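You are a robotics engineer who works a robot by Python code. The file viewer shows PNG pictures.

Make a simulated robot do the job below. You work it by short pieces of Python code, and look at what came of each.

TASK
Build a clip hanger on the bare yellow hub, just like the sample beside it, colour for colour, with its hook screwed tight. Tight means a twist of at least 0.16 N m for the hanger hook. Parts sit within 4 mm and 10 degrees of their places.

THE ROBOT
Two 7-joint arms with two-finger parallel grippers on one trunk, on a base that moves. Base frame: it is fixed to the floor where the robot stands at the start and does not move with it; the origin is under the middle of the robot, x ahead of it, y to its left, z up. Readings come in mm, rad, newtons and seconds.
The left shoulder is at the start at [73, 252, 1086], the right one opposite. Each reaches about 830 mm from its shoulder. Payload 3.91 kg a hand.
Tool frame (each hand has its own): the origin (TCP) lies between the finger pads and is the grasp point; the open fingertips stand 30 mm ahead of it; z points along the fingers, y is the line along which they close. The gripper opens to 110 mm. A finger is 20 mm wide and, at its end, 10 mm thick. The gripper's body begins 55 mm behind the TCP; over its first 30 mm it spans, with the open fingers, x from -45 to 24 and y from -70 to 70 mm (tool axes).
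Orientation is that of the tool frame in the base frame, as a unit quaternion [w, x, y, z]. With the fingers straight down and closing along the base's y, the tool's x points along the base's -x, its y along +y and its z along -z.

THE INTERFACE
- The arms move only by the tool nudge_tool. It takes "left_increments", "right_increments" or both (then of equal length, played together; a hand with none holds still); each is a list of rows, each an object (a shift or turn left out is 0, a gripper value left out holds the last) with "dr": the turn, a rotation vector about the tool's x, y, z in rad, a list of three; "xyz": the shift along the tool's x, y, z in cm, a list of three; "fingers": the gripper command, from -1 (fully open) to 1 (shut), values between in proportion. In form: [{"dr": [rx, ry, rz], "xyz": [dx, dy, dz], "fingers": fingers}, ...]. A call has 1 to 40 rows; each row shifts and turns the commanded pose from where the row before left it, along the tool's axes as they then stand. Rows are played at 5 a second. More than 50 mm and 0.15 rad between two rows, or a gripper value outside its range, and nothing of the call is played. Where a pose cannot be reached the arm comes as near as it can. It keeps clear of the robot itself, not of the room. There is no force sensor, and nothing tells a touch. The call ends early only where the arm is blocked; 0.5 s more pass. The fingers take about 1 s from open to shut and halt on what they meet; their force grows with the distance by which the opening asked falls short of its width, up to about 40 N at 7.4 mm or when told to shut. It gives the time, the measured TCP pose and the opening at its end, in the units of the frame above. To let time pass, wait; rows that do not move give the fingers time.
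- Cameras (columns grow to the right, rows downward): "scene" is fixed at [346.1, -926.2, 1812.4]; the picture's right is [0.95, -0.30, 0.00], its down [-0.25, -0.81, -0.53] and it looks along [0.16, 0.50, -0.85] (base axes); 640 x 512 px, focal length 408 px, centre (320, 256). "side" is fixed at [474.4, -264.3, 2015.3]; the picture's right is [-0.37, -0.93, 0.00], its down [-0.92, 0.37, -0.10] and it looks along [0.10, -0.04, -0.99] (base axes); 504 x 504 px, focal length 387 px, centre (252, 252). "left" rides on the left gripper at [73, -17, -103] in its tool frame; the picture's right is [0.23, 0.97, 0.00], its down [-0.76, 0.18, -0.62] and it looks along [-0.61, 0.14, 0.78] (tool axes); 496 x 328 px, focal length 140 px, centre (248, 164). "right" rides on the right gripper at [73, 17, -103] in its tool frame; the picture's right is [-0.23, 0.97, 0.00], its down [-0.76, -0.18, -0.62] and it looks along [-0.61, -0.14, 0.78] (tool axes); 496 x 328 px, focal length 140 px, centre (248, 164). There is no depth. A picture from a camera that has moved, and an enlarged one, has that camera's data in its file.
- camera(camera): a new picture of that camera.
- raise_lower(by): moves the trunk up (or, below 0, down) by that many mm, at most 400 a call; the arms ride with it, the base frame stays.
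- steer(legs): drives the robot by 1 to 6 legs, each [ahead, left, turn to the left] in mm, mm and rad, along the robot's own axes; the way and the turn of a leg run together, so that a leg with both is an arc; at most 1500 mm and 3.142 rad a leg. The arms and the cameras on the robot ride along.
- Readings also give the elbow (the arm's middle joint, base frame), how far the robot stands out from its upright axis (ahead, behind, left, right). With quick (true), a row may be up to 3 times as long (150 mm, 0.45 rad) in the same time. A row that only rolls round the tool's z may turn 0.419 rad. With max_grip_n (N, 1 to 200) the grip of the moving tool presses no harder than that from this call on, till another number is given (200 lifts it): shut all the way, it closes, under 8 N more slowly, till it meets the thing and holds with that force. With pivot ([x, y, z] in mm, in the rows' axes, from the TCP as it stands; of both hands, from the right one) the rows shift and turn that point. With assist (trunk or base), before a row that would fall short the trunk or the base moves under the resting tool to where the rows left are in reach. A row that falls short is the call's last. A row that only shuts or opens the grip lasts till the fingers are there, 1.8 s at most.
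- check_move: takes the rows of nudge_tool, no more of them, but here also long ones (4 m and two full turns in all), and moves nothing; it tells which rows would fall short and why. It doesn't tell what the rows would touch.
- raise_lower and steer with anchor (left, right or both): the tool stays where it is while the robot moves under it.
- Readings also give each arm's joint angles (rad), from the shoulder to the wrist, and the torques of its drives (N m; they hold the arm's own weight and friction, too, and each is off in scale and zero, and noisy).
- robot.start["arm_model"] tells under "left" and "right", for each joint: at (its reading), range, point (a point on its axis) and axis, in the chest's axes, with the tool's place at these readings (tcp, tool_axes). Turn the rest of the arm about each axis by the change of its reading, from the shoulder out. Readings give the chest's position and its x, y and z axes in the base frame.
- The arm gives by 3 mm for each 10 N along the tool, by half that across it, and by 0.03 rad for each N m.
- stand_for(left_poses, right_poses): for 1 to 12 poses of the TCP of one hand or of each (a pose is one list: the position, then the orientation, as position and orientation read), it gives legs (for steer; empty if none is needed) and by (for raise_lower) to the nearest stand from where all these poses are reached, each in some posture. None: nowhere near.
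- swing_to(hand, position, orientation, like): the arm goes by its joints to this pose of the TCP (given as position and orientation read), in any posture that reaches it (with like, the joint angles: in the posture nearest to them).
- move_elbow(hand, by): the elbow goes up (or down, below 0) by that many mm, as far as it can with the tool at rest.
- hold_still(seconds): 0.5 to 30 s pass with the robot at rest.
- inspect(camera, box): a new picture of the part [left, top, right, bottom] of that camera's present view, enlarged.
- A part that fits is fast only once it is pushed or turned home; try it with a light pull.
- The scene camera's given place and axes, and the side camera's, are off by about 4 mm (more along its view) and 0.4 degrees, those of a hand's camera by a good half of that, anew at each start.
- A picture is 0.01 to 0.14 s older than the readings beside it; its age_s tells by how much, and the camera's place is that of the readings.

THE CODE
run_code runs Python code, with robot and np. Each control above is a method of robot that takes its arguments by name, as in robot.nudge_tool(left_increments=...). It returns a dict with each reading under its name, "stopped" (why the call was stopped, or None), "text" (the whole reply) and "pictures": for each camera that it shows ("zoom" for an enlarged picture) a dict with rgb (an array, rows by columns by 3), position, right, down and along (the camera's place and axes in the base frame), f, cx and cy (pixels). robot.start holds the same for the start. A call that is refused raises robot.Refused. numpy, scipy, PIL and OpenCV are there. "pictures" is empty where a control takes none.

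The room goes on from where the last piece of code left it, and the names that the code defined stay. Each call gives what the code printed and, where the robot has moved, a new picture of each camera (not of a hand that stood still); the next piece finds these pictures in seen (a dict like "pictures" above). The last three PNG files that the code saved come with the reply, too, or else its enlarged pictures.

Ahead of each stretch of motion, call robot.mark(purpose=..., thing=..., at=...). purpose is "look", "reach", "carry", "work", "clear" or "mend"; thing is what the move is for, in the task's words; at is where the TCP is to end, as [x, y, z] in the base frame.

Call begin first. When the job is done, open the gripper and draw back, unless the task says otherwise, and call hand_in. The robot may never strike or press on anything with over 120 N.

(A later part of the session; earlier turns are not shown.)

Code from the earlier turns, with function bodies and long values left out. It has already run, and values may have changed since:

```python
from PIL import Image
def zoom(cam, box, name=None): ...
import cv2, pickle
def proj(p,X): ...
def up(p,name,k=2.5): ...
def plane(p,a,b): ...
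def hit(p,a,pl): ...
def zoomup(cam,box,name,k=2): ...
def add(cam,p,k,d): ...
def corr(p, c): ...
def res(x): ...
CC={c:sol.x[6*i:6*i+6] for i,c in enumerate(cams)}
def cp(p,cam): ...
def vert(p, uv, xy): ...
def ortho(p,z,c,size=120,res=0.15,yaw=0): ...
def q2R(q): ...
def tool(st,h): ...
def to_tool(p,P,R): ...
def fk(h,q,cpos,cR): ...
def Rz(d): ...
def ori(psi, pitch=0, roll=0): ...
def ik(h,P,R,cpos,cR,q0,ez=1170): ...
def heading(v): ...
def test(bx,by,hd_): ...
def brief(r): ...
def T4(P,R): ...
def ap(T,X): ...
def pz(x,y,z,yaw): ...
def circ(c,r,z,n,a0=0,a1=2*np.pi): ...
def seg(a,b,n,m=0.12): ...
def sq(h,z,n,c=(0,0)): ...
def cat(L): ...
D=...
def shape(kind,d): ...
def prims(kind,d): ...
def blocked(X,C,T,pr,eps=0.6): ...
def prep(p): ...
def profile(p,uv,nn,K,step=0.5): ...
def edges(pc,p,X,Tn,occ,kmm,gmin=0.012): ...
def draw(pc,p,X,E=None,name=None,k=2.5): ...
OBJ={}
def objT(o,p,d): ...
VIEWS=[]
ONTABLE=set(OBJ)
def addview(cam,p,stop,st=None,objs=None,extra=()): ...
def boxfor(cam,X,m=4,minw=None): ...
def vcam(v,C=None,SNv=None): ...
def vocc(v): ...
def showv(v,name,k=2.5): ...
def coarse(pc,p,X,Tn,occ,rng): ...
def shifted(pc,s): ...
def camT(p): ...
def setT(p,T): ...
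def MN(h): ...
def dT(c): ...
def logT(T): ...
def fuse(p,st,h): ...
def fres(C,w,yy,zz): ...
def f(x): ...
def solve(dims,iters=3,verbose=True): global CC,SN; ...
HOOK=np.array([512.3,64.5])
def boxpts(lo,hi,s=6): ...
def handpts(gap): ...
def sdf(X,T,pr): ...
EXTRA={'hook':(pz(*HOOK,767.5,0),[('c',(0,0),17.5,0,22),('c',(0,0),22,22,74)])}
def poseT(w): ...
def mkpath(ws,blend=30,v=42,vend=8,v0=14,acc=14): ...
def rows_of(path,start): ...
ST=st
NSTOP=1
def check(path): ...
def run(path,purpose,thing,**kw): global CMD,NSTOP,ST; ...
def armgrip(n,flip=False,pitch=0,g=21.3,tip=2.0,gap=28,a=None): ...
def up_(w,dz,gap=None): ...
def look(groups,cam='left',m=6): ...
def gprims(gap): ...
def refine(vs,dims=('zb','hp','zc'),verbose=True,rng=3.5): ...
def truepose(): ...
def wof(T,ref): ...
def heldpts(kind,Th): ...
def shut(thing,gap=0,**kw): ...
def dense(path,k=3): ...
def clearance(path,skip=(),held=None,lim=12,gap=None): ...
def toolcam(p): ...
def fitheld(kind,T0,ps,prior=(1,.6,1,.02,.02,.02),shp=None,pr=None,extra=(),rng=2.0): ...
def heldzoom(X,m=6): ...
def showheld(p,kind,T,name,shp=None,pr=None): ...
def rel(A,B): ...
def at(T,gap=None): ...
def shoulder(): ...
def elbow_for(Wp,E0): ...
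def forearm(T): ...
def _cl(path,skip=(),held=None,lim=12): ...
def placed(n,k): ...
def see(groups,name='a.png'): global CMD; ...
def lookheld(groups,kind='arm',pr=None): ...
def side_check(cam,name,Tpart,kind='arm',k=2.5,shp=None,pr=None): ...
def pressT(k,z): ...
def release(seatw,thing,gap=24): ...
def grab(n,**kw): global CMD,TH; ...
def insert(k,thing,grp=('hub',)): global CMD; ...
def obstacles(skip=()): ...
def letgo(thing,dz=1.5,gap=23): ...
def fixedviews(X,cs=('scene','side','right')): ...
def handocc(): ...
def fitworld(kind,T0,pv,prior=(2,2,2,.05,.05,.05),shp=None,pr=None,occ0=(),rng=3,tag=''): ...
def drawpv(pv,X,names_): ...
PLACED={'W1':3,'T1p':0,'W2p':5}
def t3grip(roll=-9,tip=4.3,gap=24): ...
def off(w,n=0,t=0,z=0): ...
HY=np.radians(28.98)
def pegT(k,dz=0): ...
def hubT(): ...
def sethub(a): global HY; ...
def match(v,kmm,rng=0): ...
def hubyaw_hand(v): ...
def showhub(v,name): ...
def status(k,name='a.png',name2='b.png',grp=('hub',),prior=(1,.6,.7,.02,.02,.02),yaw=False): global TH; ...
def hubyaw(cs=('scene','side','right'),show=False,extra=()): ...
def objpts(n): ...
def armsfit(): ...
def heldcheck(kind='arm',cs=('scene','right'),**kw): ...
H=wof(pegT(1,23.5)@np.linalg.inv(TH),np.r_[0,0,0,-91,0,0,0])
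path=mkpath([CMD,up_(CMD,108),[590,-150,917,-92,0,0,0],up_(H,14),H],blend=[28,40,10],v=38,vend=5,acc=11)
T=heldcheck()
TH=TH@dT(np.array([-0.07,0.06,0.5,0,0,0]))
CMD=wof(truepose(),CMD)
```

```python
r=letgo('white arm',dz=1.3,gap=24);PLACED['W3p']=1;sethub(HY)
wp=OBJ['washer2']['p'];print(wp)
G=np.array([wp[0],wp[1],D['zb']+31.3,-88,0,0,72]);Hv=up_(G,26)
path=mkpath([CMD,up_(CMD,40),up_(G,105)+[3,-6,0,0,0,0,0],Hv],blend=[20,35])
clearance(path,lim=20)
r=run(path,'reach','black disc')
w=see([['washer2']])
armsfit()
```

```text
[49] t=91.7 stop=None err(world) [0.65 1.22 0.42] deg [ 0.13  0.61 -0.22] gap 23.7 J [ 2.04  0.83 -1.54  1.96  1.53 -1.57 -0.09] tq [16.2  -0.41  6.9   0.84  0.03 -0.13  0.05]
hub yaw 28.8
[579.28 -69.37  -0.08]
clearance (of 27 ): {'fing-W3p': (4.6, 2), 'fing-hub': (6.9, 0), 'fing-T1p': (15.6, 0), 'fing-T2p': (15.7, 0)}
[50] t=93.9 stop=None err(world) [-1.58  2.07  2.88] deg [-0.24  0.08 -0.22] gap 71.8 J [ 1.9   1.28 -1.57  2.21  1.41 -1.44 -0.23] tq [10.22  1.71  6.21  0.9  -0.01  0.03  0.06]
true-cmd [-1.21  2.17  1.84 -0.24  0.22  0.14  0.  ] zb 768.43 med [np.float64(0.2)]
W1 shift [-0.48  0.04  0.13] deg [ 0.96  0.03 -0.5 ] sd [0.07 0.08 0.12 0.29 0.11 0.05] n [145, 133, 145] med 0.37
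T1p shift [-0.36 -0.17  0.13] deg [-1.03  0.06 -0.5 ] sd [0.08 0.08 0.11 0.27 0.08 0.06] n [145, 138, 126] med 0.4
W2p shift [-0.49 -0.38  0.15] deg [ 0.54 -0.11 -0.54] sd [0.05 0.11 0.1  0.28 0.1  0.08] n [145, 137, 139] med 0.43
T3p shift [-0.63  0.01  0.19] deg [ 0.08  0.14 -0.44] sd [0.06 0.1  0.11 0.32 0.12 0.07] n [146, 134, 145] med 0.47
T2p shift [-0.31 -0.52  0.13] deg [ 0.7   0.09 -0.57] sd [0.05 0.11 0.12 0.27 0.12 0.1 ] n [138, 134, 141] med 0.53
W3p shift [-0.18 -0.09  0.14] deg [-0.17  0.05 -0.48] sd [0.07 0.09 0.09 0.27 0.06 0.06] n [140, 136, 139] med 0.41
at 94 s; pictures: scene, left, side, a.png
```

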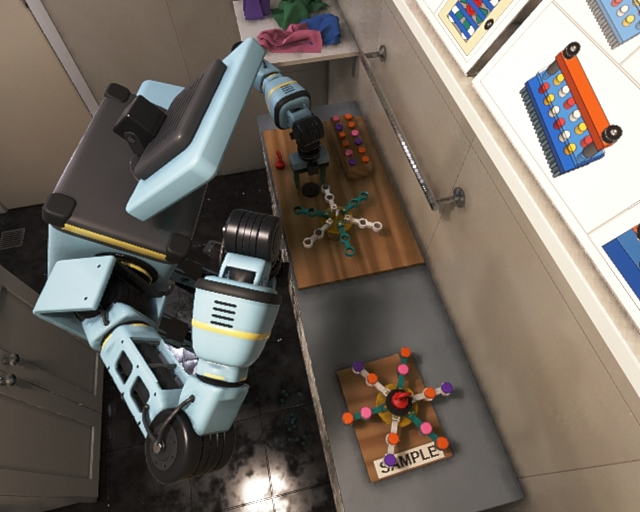

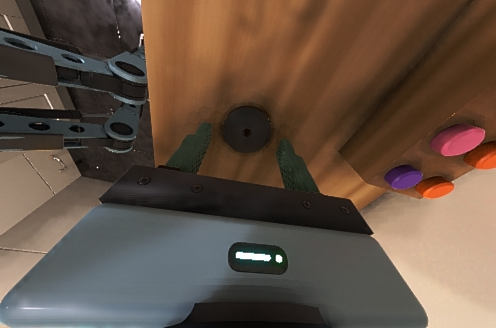

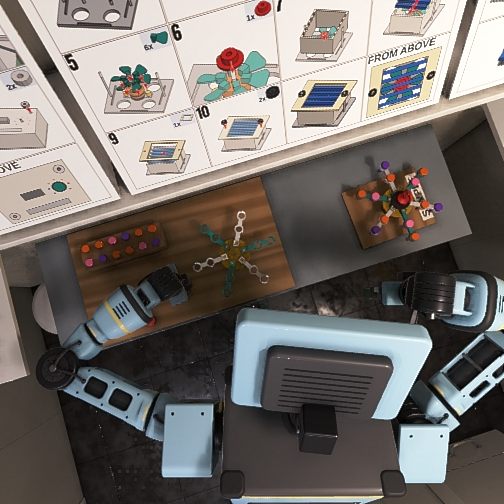

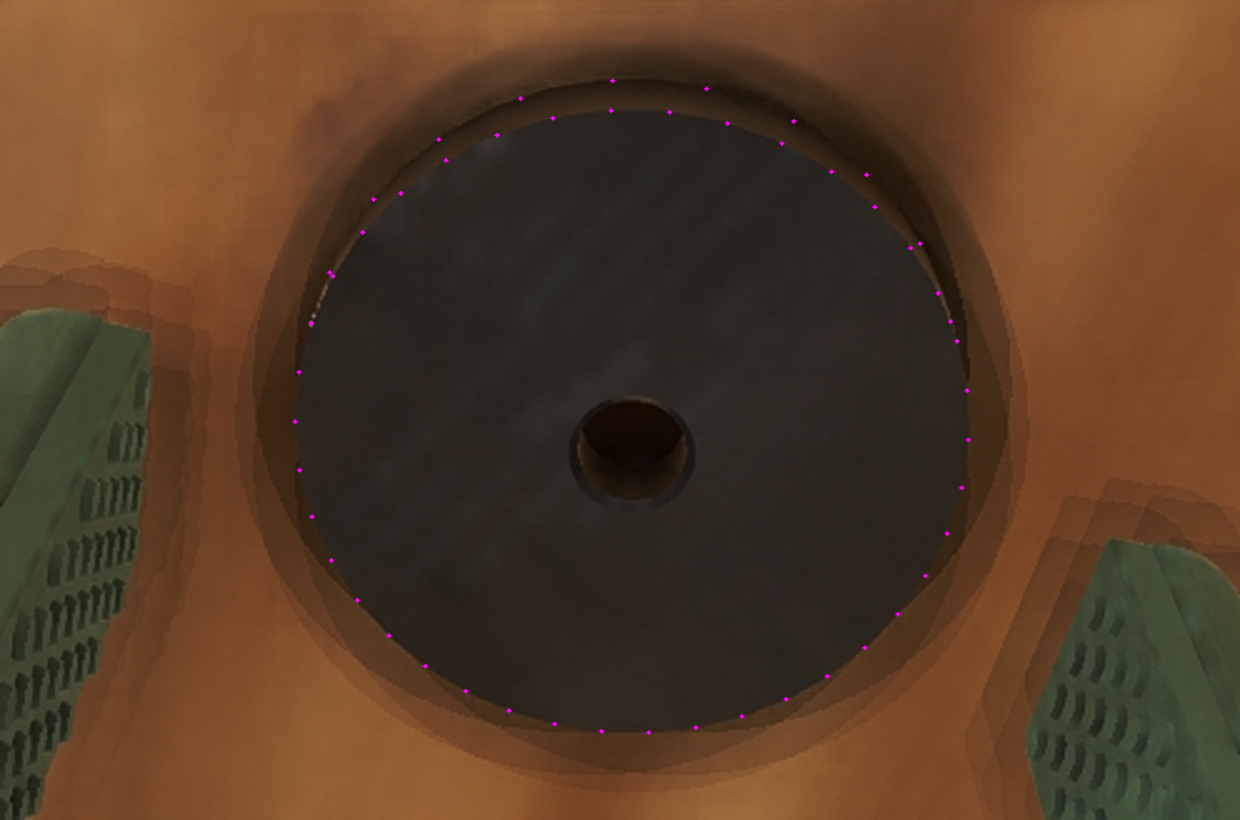

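```python
sethub(np.radians(28.3))
ARM={}
def armsfit(cs=('scene','side','right'),quiet=False):
    import io,contextlib
    for n,k in PLACED.items():
        T0=ARM.get(n,EXTRA[n][0]);pv=fixedviews(ap(T0,shape('arm',D)[0]),cs)
        with contextlib.redirect_stdout(io.StringIO()):
            T=fitworld('arm',T0,pv,prior=(.7,.7,1,.03,.03,.06),occ0=handocc()+[(hubT(),prims('hub',D)[:3])]+[v for m,v in EXTRA.items() if m!=n],tag=n)
        ARM[n]=T;EXTRA[n]=(T,prims('arm',D))
        if not quiet: print(n,rel(pegT(k),T))
armsfit()
TP=None
def locate(items,occ=(),name='b.png',rng=4,m=4):
    # items: (T,(X,Tn),prims); gives the true tool pose
    global TP
    pv=[]
    for T,(X,Tn),pr in items:
        Xw=ap(T,X);pc=cp(robot.camera(camera='left')['pictures']['left'],'left') if not pv else pc
        uv=proj(pc,Xw);ok=(uv[:,0]>3)&(uv[:,0]<493)&(uv[:,1]>3)&(uv[:,1]<325)&((Xw-pc['position'])@pc['along']>10)&~blocked(Xw,pc['position'],T4(*tool(ST,'left')),gprims(ST['left_finger_gap']))
        if ok.sum()<15: continue
        pv.append((zoom('left',boxfor('left',Xw[ok],m)),Xw,Tn@T[:3,:3].T))
    T0=fuse(pv[0][0],ST,'left');x=np.zeros(6);Mt=MN('left')@dT(CC['left']);prior=np.array([.7,.7,.7,.0015,.0015,.0015])
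    for it,k in enumerate((1.0,1.2,0.8,0.6)):
        Tt=T0@dT(x);M=[];O=[(Tt,gprims(ST['left_finger_gap']+.5))]+[(T,pr) for T,_,pr in items]+[(Tt@T,pr) for T,pr in occ]
        for p,Xw,Tw in pv:
            pc=setT(p,Tt@Mt);q=shifted(pc,coarse(pc,p,Xw,Tw,O,rng)) if it==0 else pc
            e=edges(q,p,Xw,Tw,O,k)
            if e is not None and len(e[0])>8: M.append((p,Xw[e[0]])+e[1:])
        f=lambda x:np.concatenate([((proj(setT(p,T0@dT(x)@Mt),X)-uv)*nn).sum(1)/np.hypot(.5,.15*s_) for p,X,uv,nn,s_ in M])
        for _ in range(4):
            r0=f(x);J=np.stack([(f(x+1e-4*e)-r0)/1e-4 for e in np.eye(6)],1);w=.2/(1+(r0/1.5)**2)
            Hs=J.T@(J*w[:,None])+np.diag(1/prior**2);x=x-np.linalg.solve(Hs,J.T@(w*r0)+x/prior**2)
    TP=(NSTOP,T0@dT(x));print('locate: vs reading',x[:3],'sd',np.sqrt(np.diag(np.linalg.inv(Hs)))[:3],'n',[len(m[1]) for m in M],'med',np.median(np.abs(r0)).round(2),'true-cmd',wof(TP[1],CMD)[:6]-CMD[:6])
    return pv
_truepose=truepose
def truepose(): return TP[1] if TP is not None and TP[0]==NSTOP else _truepose()
def grow(pr,e=1.5): return [(p[0],tuple(np.array(p[1])-e),tuple(np.array(p[2])+e)) if p[0]=='b' else ('c',p[1],p[2]+e,p[3]-e,p[4]+e) for p in pr]
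def armitems(): return [(ARM[n],shape('arm',D),prims('arm',D)) for n in PLACED]
CMD=wof(truepose(),CMD)
wp=OBJ['washer2']['p'];G=np.array([wp[0],wp[1],D['zb']+31.4,-88,0,0,71])
TH=np.linalg.inv(poseT(G))@objT(OBJ['washer2'],np.r_[wp[:2],np.radians(-88)],D)
r=run(mkpath([CMD,up_(G,14),G],blend=6,v=14,v0=7,vend=3,acc=5),'reach','black disc')
r=shut('black disc');assert 54<r['left_finger_gap']<59.5
ONTABLE.discard('washer2')
ZP=D['zb']+D['hp']
def studT(z,yaw): h=OBJ['hub']['p'];return pz(h[0],h[1],ZP+z,np.radians(yaw))
H=wof(studT(48,-88)@np.linalg.inv(TH),CMD)
path=mkpath([CMD,up_(CMD,115),up_(H,10),H],blend=[30,10],v=36,vend=5,acc=11)
clearance(path,held=heldpts('washer',TH),gap=58,lim=20)
```

```text
hub yaw 28.3
W1 [-0.48  0.29  1.34  0.91  3.12 -0.02]
T1p [-0.36  0.09  1.35 -1.06  3.15  0.02]
W2p [-0.48 -0.12  1.35  0.5   2.99 -0.06]
T3p [-0.57  0.28  1.46  0.13  3.2   0.04]
T2p [-0.3  -0.28  1.31  0.69  3.18 -0.08]
W3p [-0.17  0.15  1.33 -0.22  3.15  0.03]
[51] t=95.0 stop=None err(world) [ 0.8  -0.5  -0.13] deg [0.16 0.   0.27] gap 71.8 J [ 1.89  1.25 -1.65  2.18  1.35 -1.38 -0.2 ] tq [9.33 2.95 6.03 0.55 0.05 0.1  0.07]
[52] t=96.1 stop=None err(world) [ 0.7  -0.6  -0.03] deg [ 0.08 -0.08  0.27] gap 55.5 J [ 1.89  1.25 -1.65  2.18  1.35 -1.38 -0.2 ] tq [9.82 2.48 6.07 0.95 0.09 0.07 0.02]
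clearance (of 36 ): {'held-board': (4.2, 0), 'fing-board': (5.6, 0), 'held-hub': (14.5, 26), 'body-W3p': (15.5, 0)}
at 96 s; pictures: scene, left, side, 482_zoom.png, 484_zoom.png, 486_zoom.png
```

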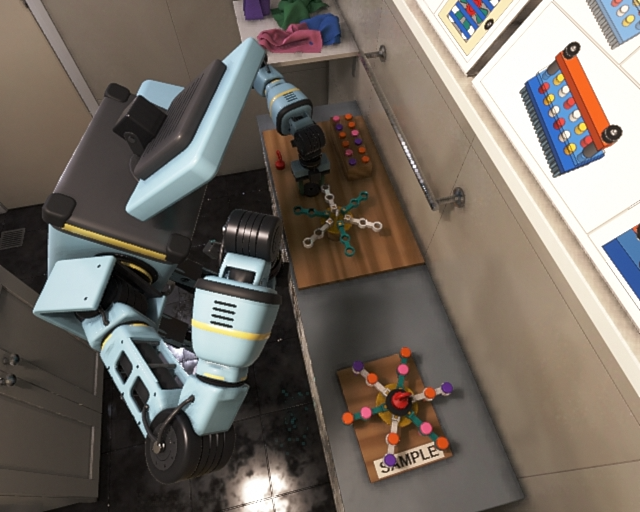

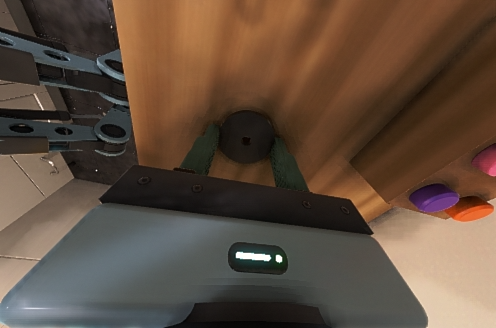

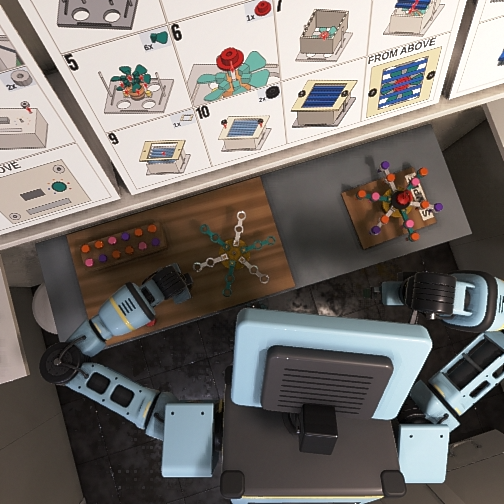

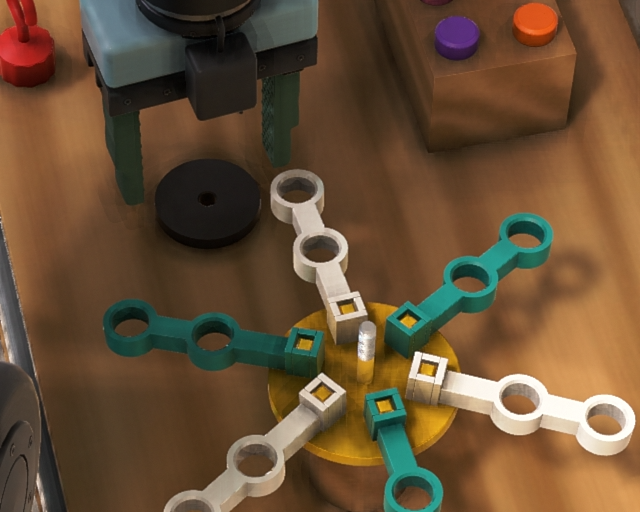

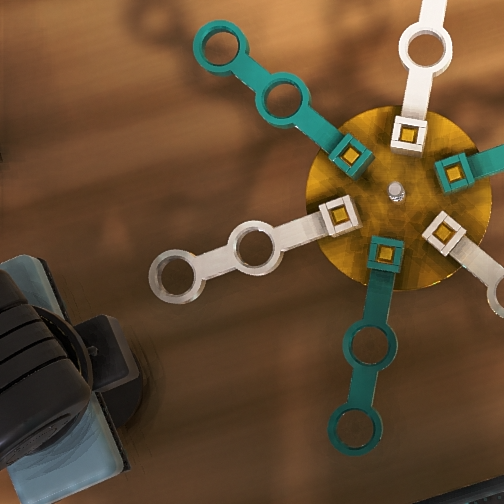

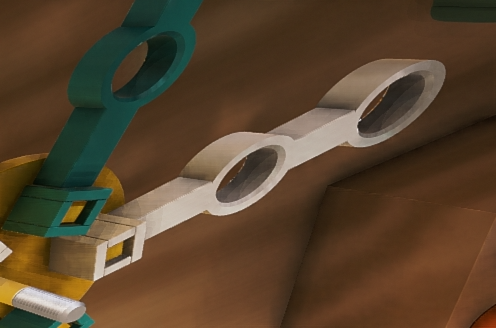

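```python
r=run(path,'carry','black disc')
WS=cat([circ((0,0),D['wr'],D['wt'],64),circ((0,0),D['wr'],0,40)])
ph=heldzoom(ap(TH,WS[0]));TH=fitheld('washer',TH,[ph],prior=(1,.6,1,.02,.03,.001),shp=WS);showheld(ph,'washer',TH,'a.png',shp=WS)
pv=locate(armitems(),occ=[(TH,grow(prims('washer',D)))])
print('disc in stud frame',rel(studT(0,-88),truepose()@TH))
T=heldcheck('washer',shp=WS);print(rel(studT(0,-88),T))
side_check('right','c.png',truepose()@TH,'washer',shp=WS)
```

```text
[53] t=99.0 stop=None err(world) [ 1.37 -0.19 -1.3 ] deg [ 0.08 -0.08  0.27] gap 55.5 J [ 2.13  0.67 -1.5   1.86  1.6  -1.65  0.04] tq [16.81 -1.38  7.33  0.11  0.   -0.02  0.04]
held shift [-1.58  0.05 -0.26] deg [-0.05  0.03 -0.  ] sd [0.17 0.07 0.3  0.39 0.4  0.06] n 66 med 0.23
locate: vs reading [-0.29 -0.27 -0.39] sd [0.08 0.08 0.09] n [68, 112, 33, 127, 95] med 0.5 true-cmd [ 1.78 -0.96 -1.41  0.24 -0.13 -0.13]
disc in stud frame [-0.64  1.86 46.34  0.08  0.16  0.24]
held by resting cameras shift [ 0.04 -0.06  0.25] deg [ 0.06 -0.24  0.  ] sd [0.23 0.25 0.28 0.31 0.27 0.57] n [34, 36] med 0.54
[-0.6   1.8  46.59  0.14 -0.08  0.24]
at 99 s; pictures: scene, left, side, a.png, c.png
```

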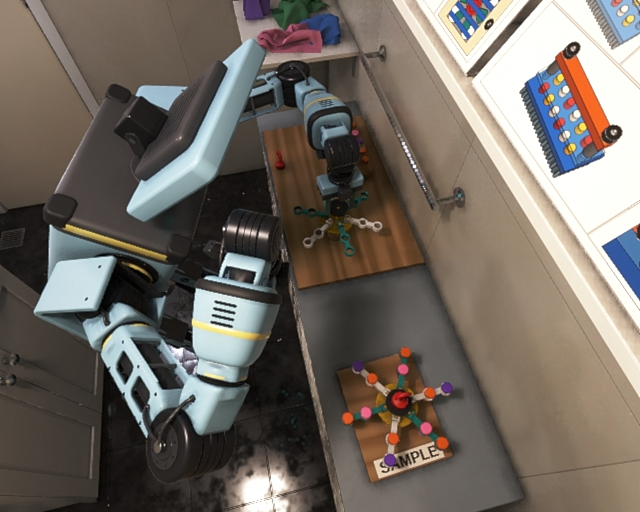

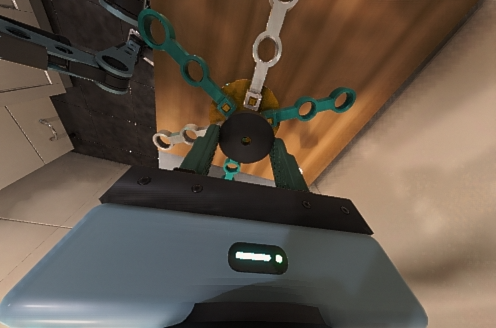

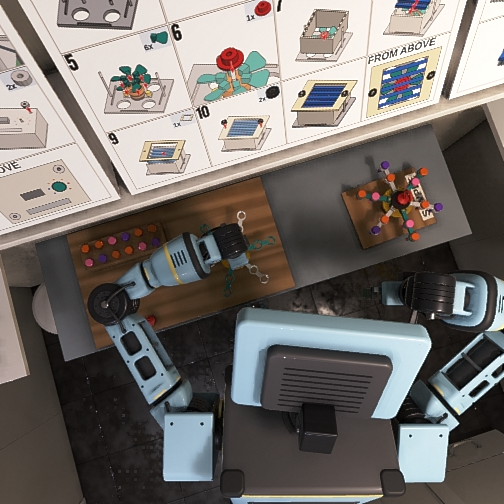

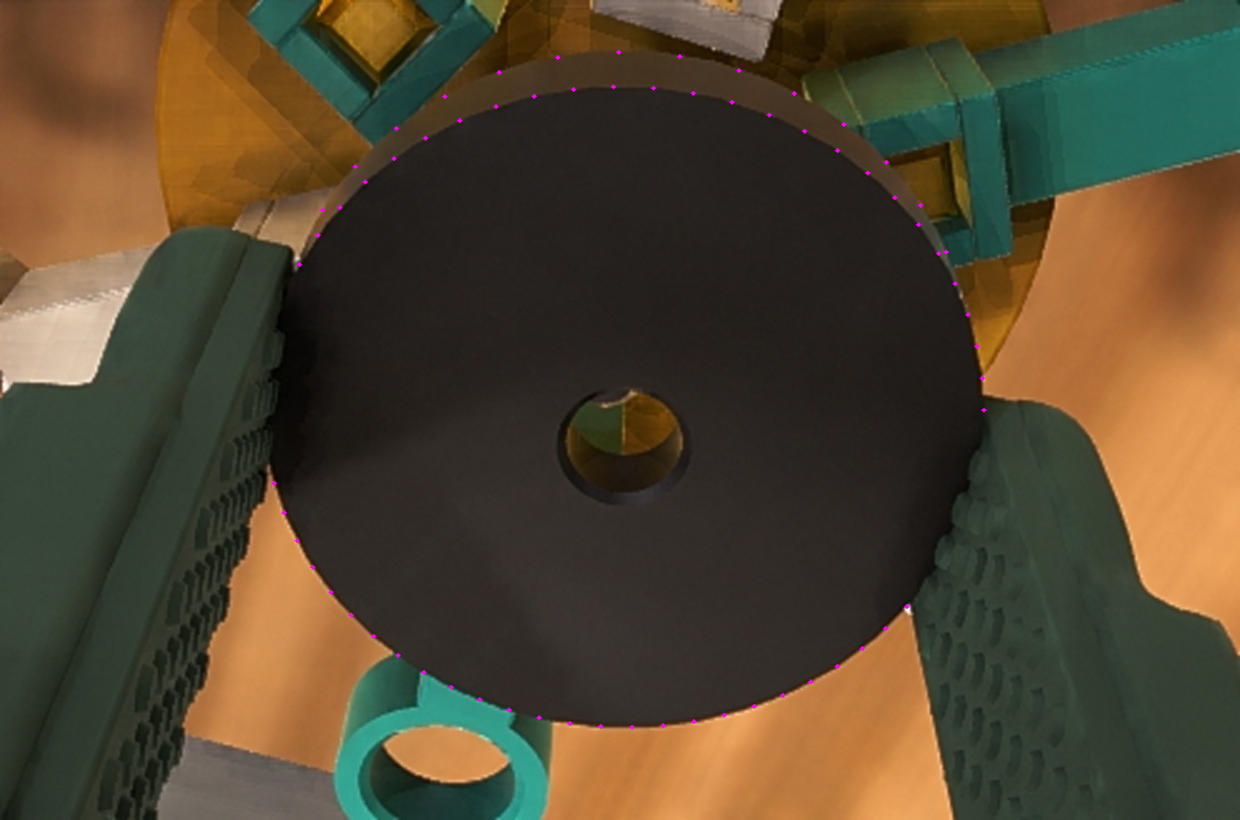

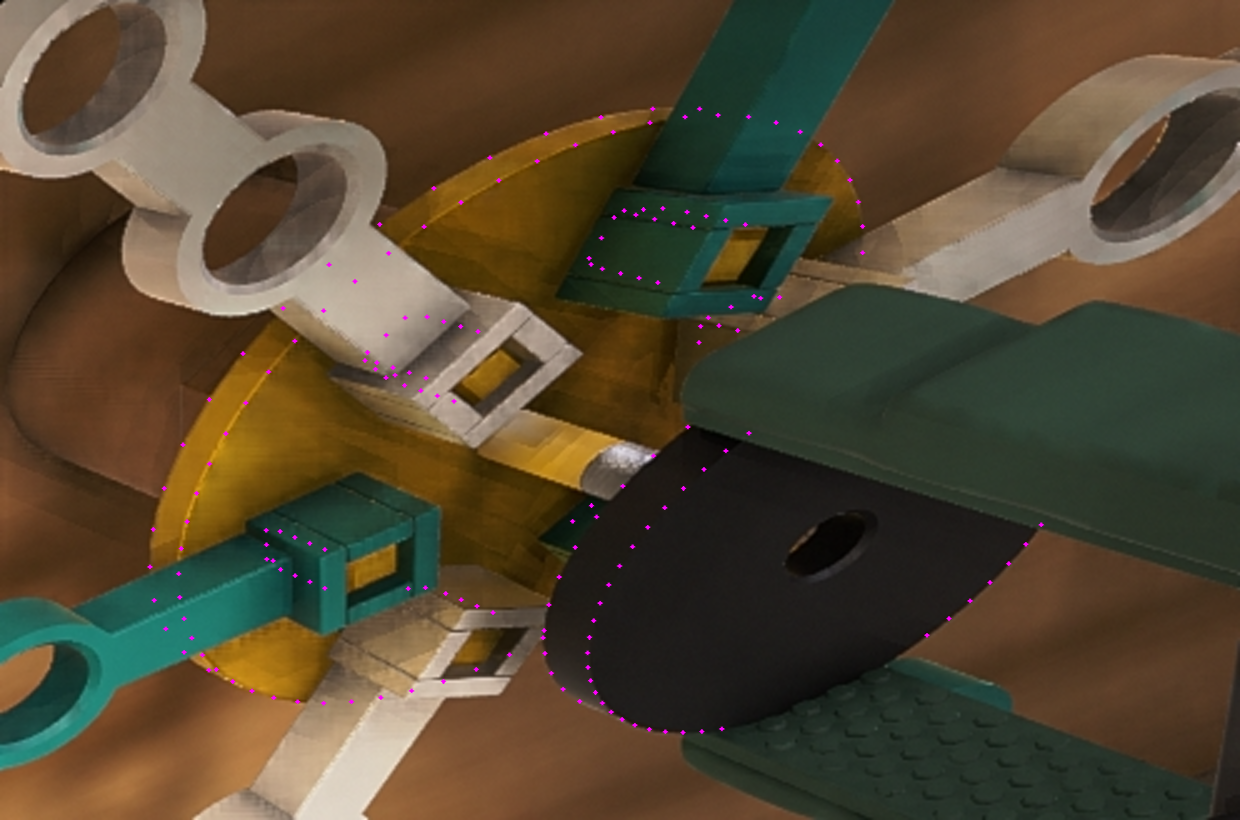

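```python
CMD=wof(truepose(),CMD)
r=run(np.array([at(studT(z,-88)) for z in(44,42.3,41,38,34,29.5,25,21.5,19.6)]),'carry','black disc onto the stud')
ph=heldzoom(ap(TH,WS[0]));TH=fitheld('washer',TH,[ph],prior=(1,.6,1,.02,.03,.001),shp=WS);showheld(ph,'washer',TH,'a.png',shp=WS)
pv=locate(armitems(),occ=[(TH,grow(prims('washer',D)))])
print('disc in stud frame',rel(studT(0,-88),truepose()@TH))
side_check('right','c.png',truepose()@TH,'washer',shp=WS)
```

```text
[54] t=101.2 stop=None err(world) [-0.31 -0.42  0.84] deg [ 0.11 -0.03  0.27] gap 55.5 J [ 2.08  0.67 -1.54  1.87  1.55 -1.6   0.04] tq [16.26  0.41  7.04 -0.08  0.05 -0.05 -0.01]
held shift [-0.07  0.01  0.17] deg [0.05 0.07 0.  ] sd [0.17 0.08 0.31 0.4  0.4  0.06] n 66 med 0.32
locate: vs reading [0.36 0.27 0.21] sd [0.06 0.06 0.08] n [64, 113, 9, 28, 111, 72] med 0.55 true-cmd [-0.03 -0.29 -0.13  0.2  -0.13 -0.09]
disc in stud frame [ 0.14  0.01 19.65  0.14  0.2   0.2 ]
at 101 s; pictures: scene, left, side, a.png, c.png
```

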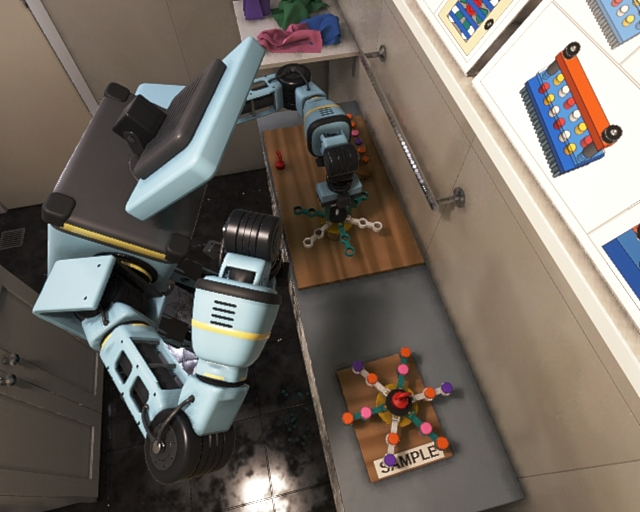

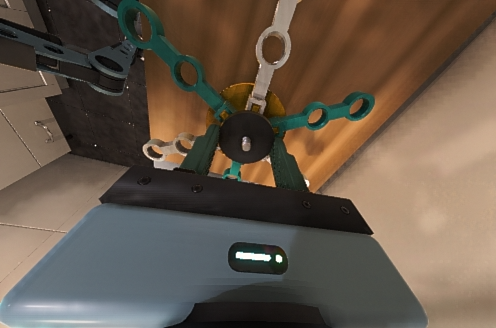

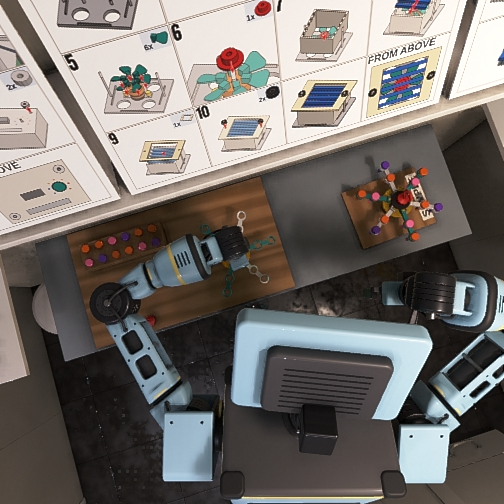

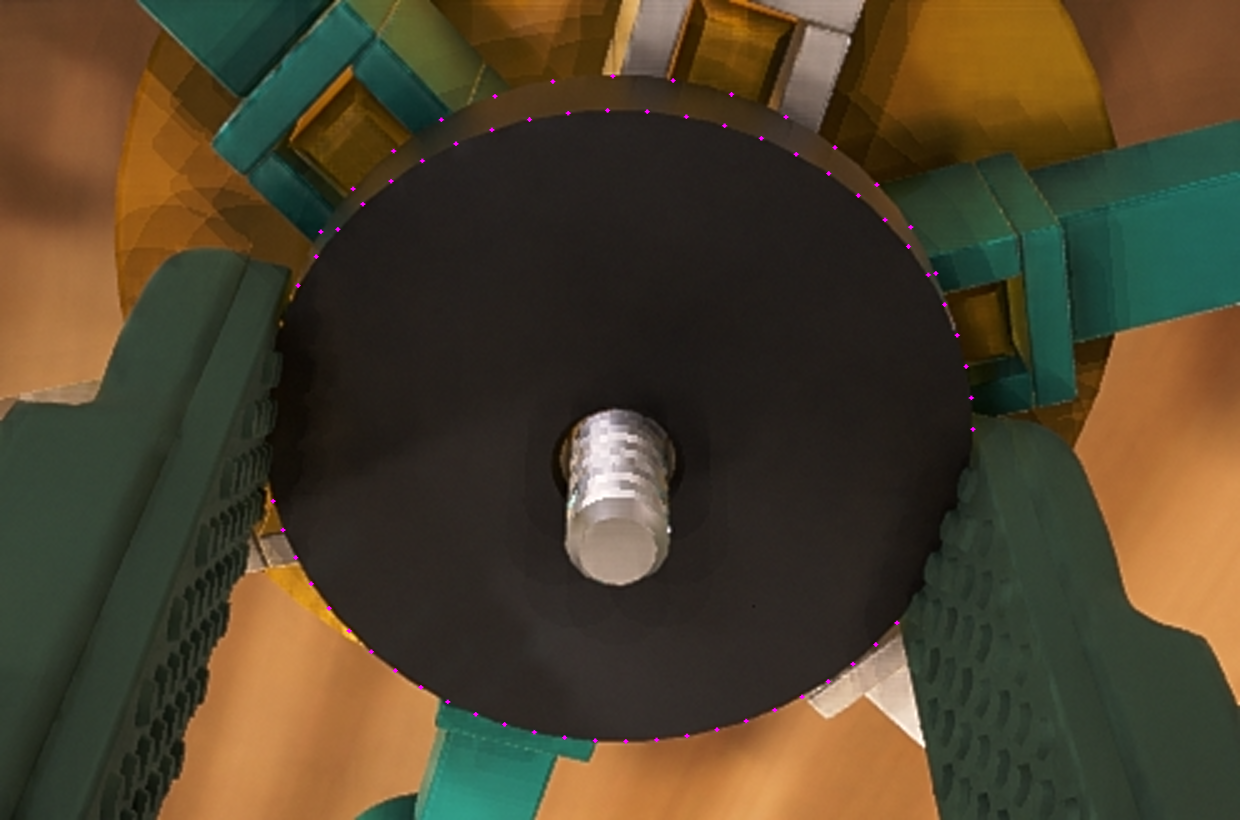

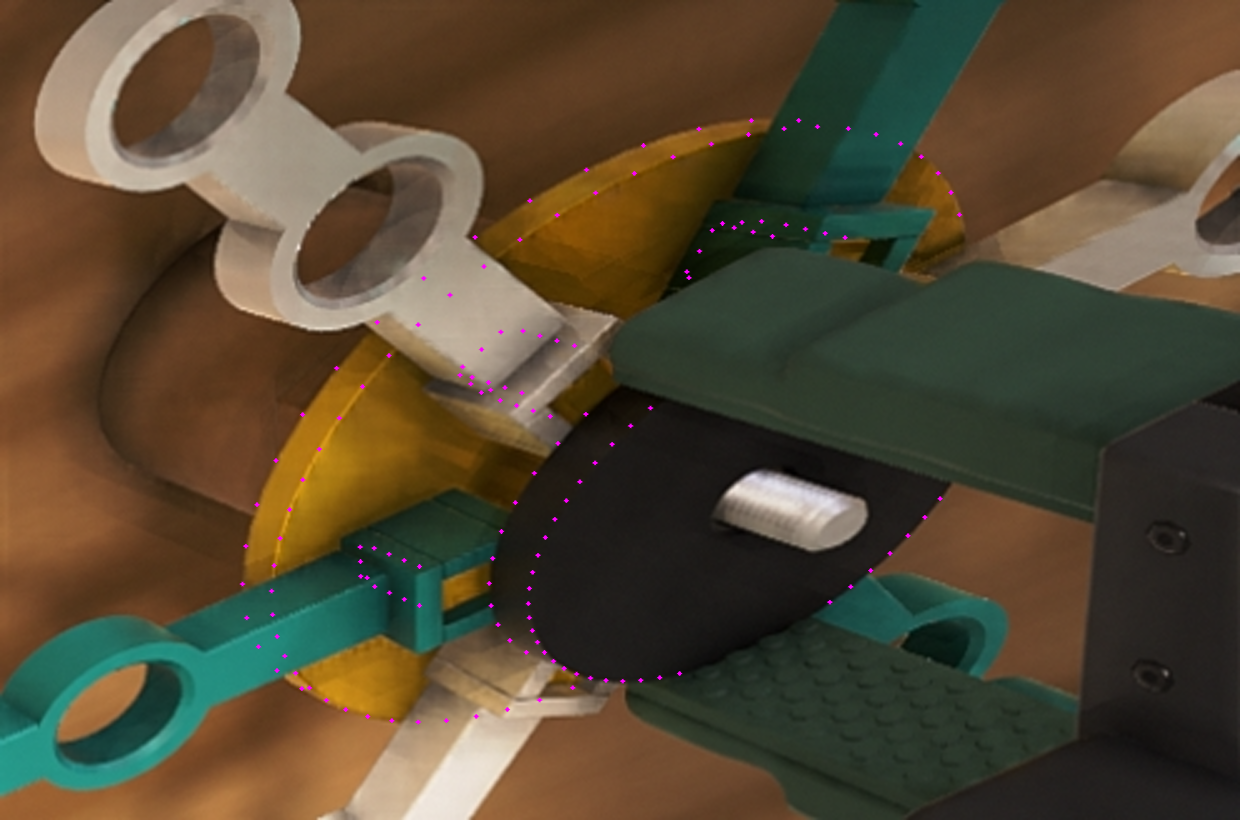

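```python
Xk=np.array([[HOOK[0]+a,HOOK[1]+b,z] for a in(-22,22) for b in(-22,22) for z in(768,845)])
pvk=fixedviews(Xk)
for (pc,p),nm in zip(pvk,['a.png','b.png','c.png']):
    im=cv2.resize(p['rgb'],None,fx=2,fy=2,interpolation=cv2.INTER_CUBIC);Image.fromarray(im).save(nm)
pc,p=pvk[1];Image.fromarray(ortho(dict(pc,rgb=p['rgb']),788.5,HOOK,70,0.08,0)).save('b.png')
```

```text
at 101 s; pictures: a.png, c.png, b.png
```

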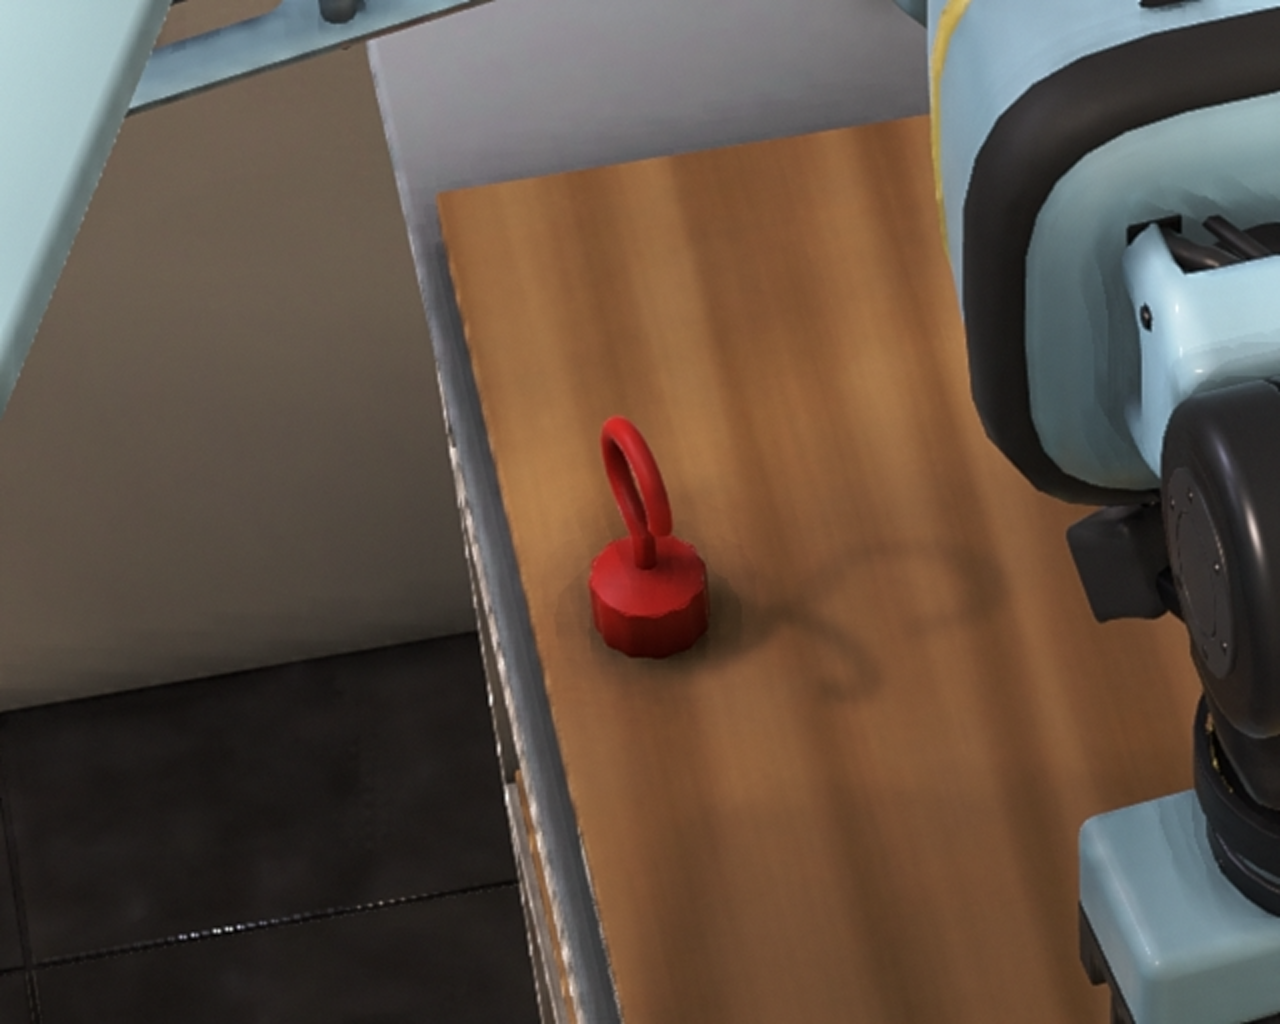

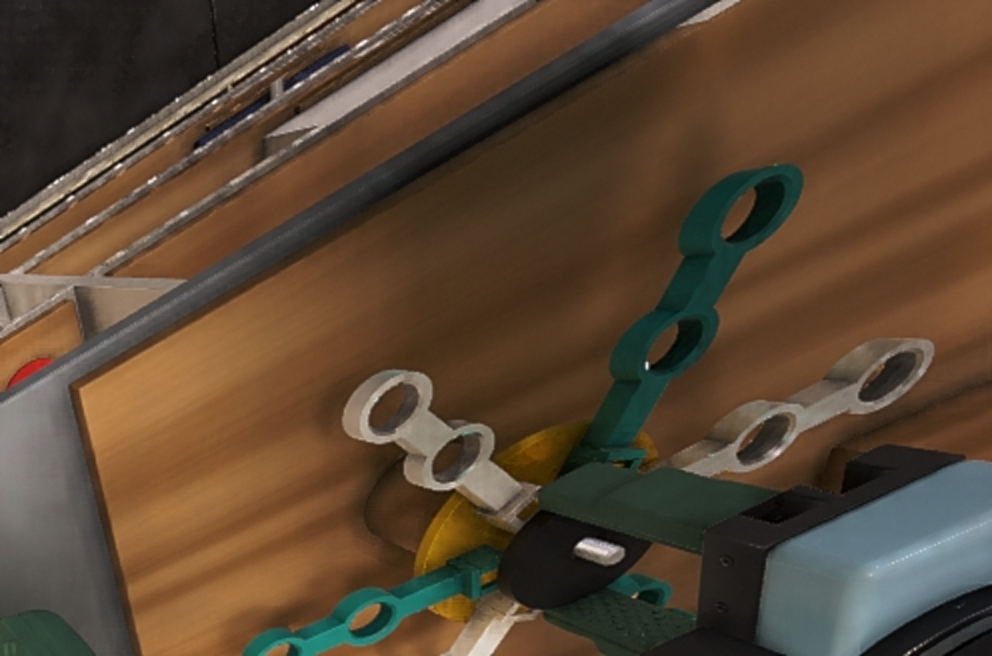

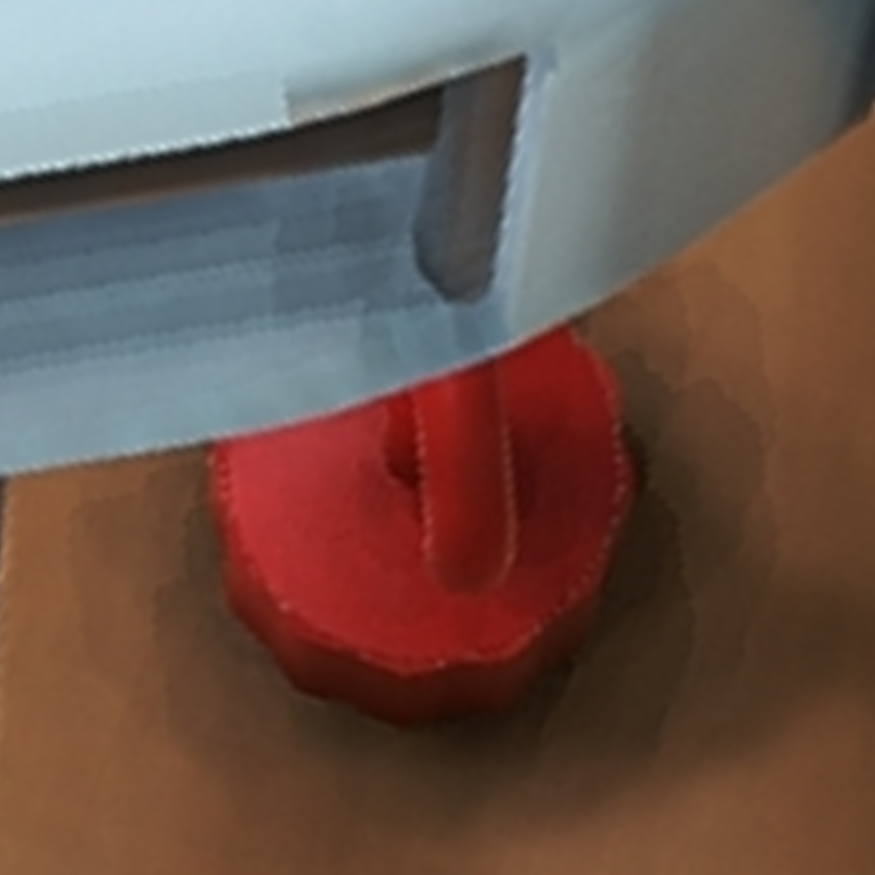

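```python
kv=[(vcam(v),v['p']) for v in(VIEWS[1],VIEWS[5],VIEWS[8],VIEWS[10])]
def knobshape(r=16.3,h=17.): return cat([circ((0,0),r,h,36),circ((0,0),r,0,36)])
def knobprims(r=16.3,h=17.): return [('c',(0,0),r,0,h)]
for h in(15,17,19):
    T=fitworld('k',pz(*HOOK,D['zb'],0),kv,prior=(3,3,.05,.0005,.0005,.0005),shp=knobshape(16.4,h),pr=knobprims(16.4,h),tag=str(h))
KT=fitworld('k',pz(*HOOK,D['zb'],0),kv,prior=(3,3,.05,.0005,.0005,.0005),shp=knobshape(16.4,17),pr=knobprims(16.4,17));print(KT[:3,3])
def loop(a,zc=52,R=17.5):
    t=np.linspace(0,2*np.pi,40);return np.stack([R*np.cos(t)*np.cos(a),R*np.cos(t)*np.sin(a),zc+R*np.sin(t)],1)
ims=[]
for pc,p in kv:
    X=ap(KT,np.vstack([knobshape(16.4,17)[0],loop(np.radians(95))]));im=draw(pc,p,X,k=4);c=(proj(pc,KT[:3,3]+[0,0,35])*4).astype(int);im=np.pad(im,((400,400),(400,400),(0,0)));ims.append(im[c[1]+100:c[1]+700,c[0]+80:c[0]+720])
Image.fromarray(np.vstack([np.hstack(ims[:2]),np.hstack(ims[2:])])).save('a.png')
Image.fromarray(ortho(dict(kv[1][0],rgb=kv[1][1]['rgb']),D['zb']+17,KT[:2,3],70,0.08,0)).save('b.png')
```

```text
15 shift [-1.03 -1.05  0.01] deg [-0.  0. -0.] sd [0.07 0.08 0.05 0.03 0.03 0.03] n [45, 53, 49, 50] med 1.3
17 shift [-0.99 -1.34 -0.02] deg [-0.  0. -0.] sd [0.07 0.07 0.05 0.03 0.03 0.03] n [52, 52, 48, 52] med 0.92
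19 shift [-1.17 -1.6  -0.03] deg [ 0. -0. -0.] sd [0.08 0.09 0.05 0.03 0.03 0.03] n [39, 53, 49, 49] med 1.17
 shift [-0.99 -1.34 -0.02] deg [-0.  0. -0.] sd [0.07 0.07 0.05 0.03 0.03 0.03] n [52, 52, 48, 52] med 0.92
[511.31  63.16 768.41]
at 101 s; pictures: a.png, b.png
```

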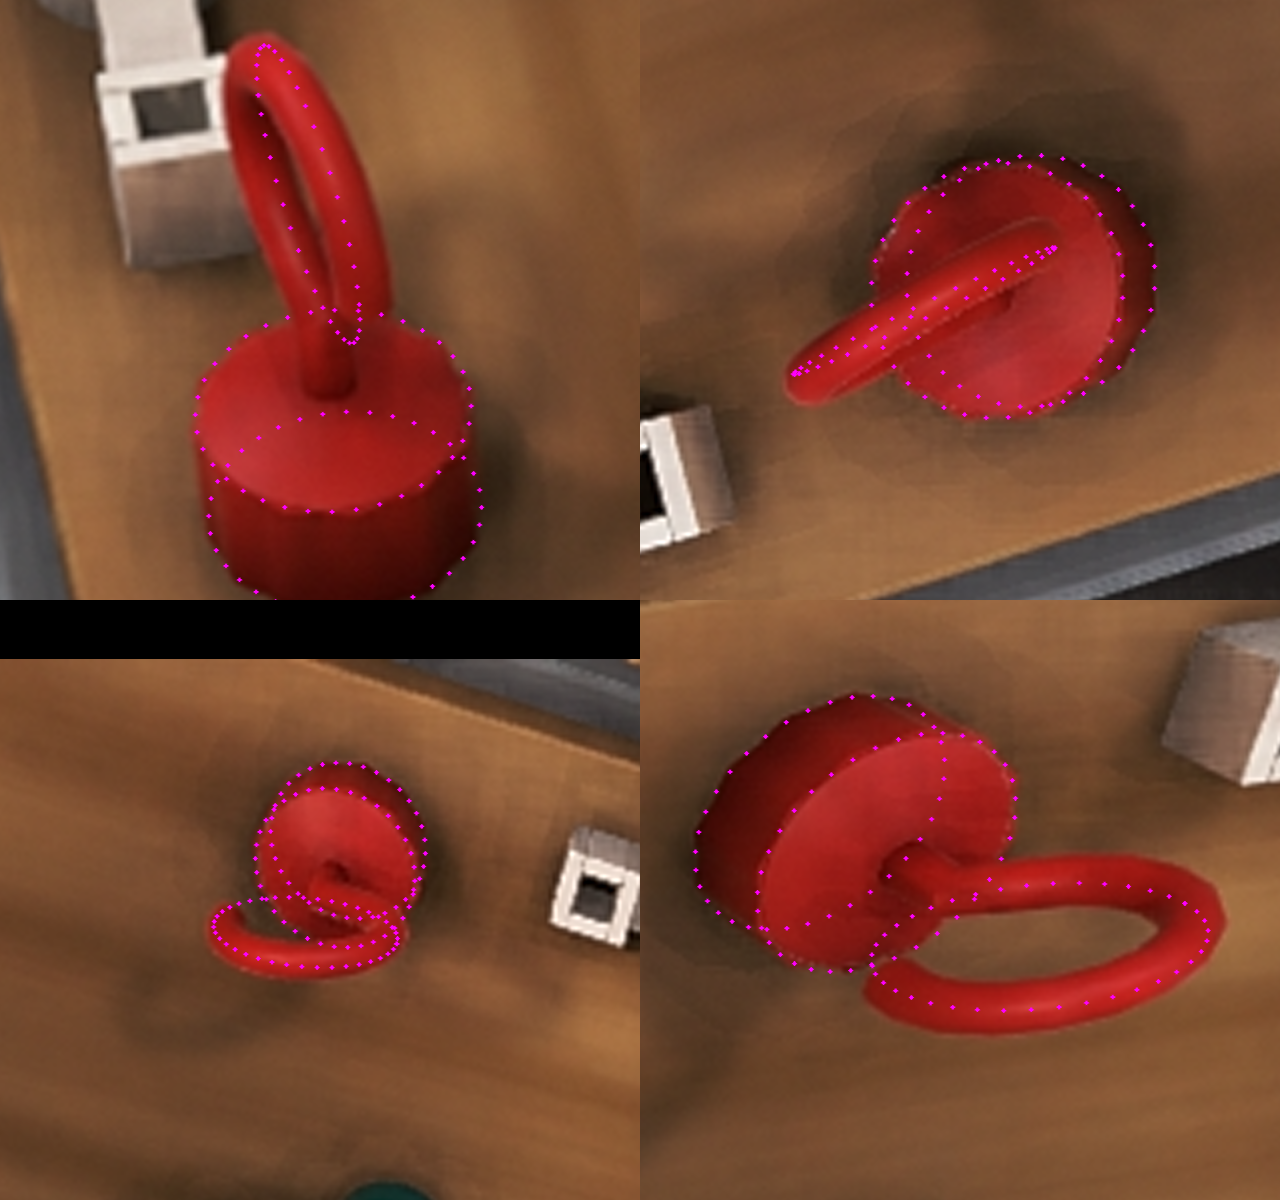

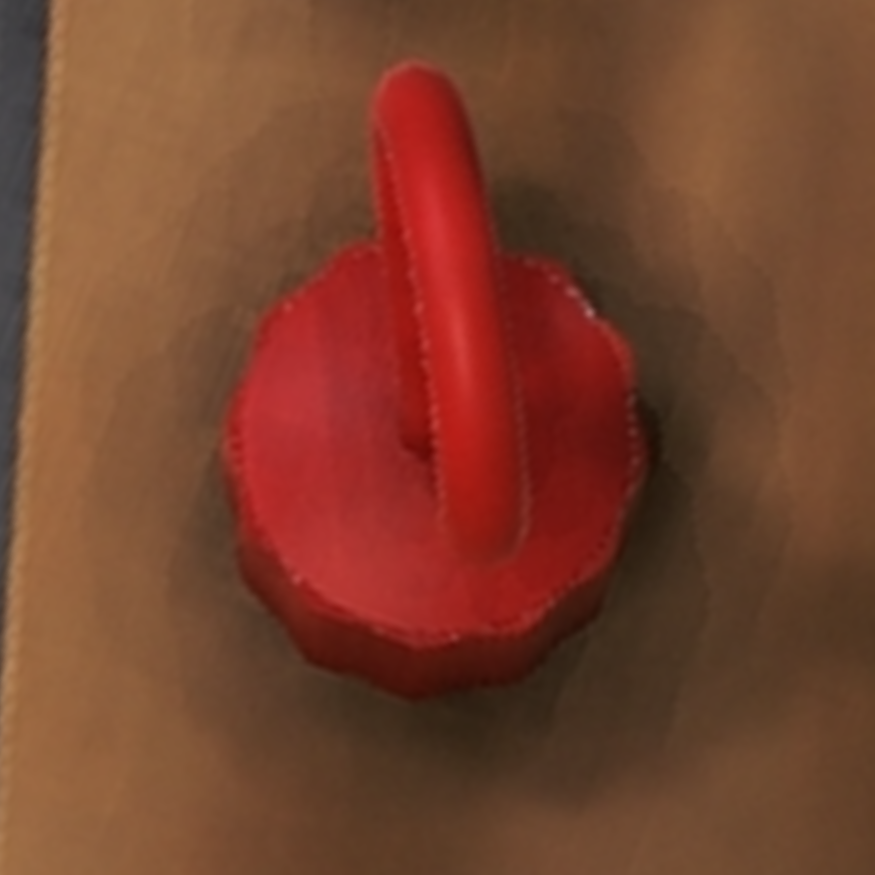

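```python
def knobshape(R1=17.,R2=16.1,h=17.):
    L=[]
    for z in(h,0):
        V=[((R1 if i%2 else R2)*np.cos(i*np.pi/12),(R1 if i%2 else R2)*np.sin(i*np.pi/12),z) for i in range(25)]
        L+=[seg(V[i],V[i+1],2,.25) for i in range(24)]
    return cat(L)
KS=knobshape()
KP=[('c',(0,0),15.9,0,17),('c',(0,0),4,17,36),('b',(-22,-4,30),(22,4,75))]
KT=fitworld('k',pz(511.3,63.2,D['zb'],np.radians(98.5)),kv,prior=(3,3,.05,.0005,.0005,.05),shp=KS,pr=KP,rng=0);KA=np.degrees(np.arctan2(KT[1,0],KT[0,0]));print(KT[:3,3],KA)
EXTRA['hook']=(KT,[('c',(0,0),17,0,19),('b',(-22,-4,17),(22,4,75))])
EXTRA['disc']=(studT(19.2,0),prims('washer',D))
CMDR=wof(T4(*tool(ST,'right')),np.array([0,0,0,-21,0,0,110.]));CMDR[4:6]=0;print(CMDR,ST['right_joint angles'])
rb=ap(ARM['W1'],np.array([[88,0,7.]]))[0];aw=heading(-ARM['W1'][:3,0]);print(rb,aw)
def cage(psi,pitch=45,gap=30):
    R=ori(psi,pitch);return np.r_[rb-20*R[:,2],psi,pitch,0,gap]
CG=cage(aw);HR=CG-np.r_[ori(aw,45)[:,2]*45,0,0,0,-6]
pr_=mkpath([CMDR,[400,-420,960,10,35,0,60],HR],blend=60)
print(robot.check_move(right_increments=rows_of(np.vstack([pr_,CG]),CMDR))['text'][:600],len(pr_))
_cl(list(pr_)+[CG],lim=30)
G=np.r_[KT[:2,3],D['zb']+34,KA-180,0,0,46];Hv=up_(G,34)
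c1=up_(CMD,-0.3,70)
pl_=mkpath([c1,up_(c1,32),[530,-10,925,G[3],0,0,50],up_(G,105),Hv],blend=[18,40,25]);_cl(pl_,lim=20);print(len(pl_))
x=robot.camera(camera='left');print(x.keys())
```

```text
shift [-0.06  0.07 -0.02] deg [ 0.   -0.    1.22] sd [0.06 0.06 0.05 0.03 0.03 0.65] n [66, 65, 48, 56] med 0.47
[511.24  63.13 768.41] 99.72088030017777
[ 353.2  -570.9  1117.1   -21.56    0.      0.    110.  ] [2.372, 0.843, -1.131, 2.093, -1.056, 2.009, -1.735]
[ 499.72 -315.5   849.43] 28.30460585132928
right hand would fall short: row 8, 9 (row 8: joint 4 at its end (1 is at the shoulder); short by 8.0 mm and 0.035 rad; another posture of the arm reaches the last pose; with assist the robot looks for a place from which the rows are in reach) 15
clearance (of 16 ): {'fing-W1': (1.4, 15)}
clearance (of 13 ): {'fing-disc': (9.8, 0), 'fing-T1p': (15.9, 0), 'fing-W1': (16.1, 0), 'fing-W2p': (16.2, 0), 'fing-T2p': (16.7, 0), 'fing-hub': (18.7, 0), 'fing-hook': (19.0, 12)}
13
dict_keys(['stopped', 'text', 'taken', 'pictures'])
at 101 s; pictures: scene, side
```

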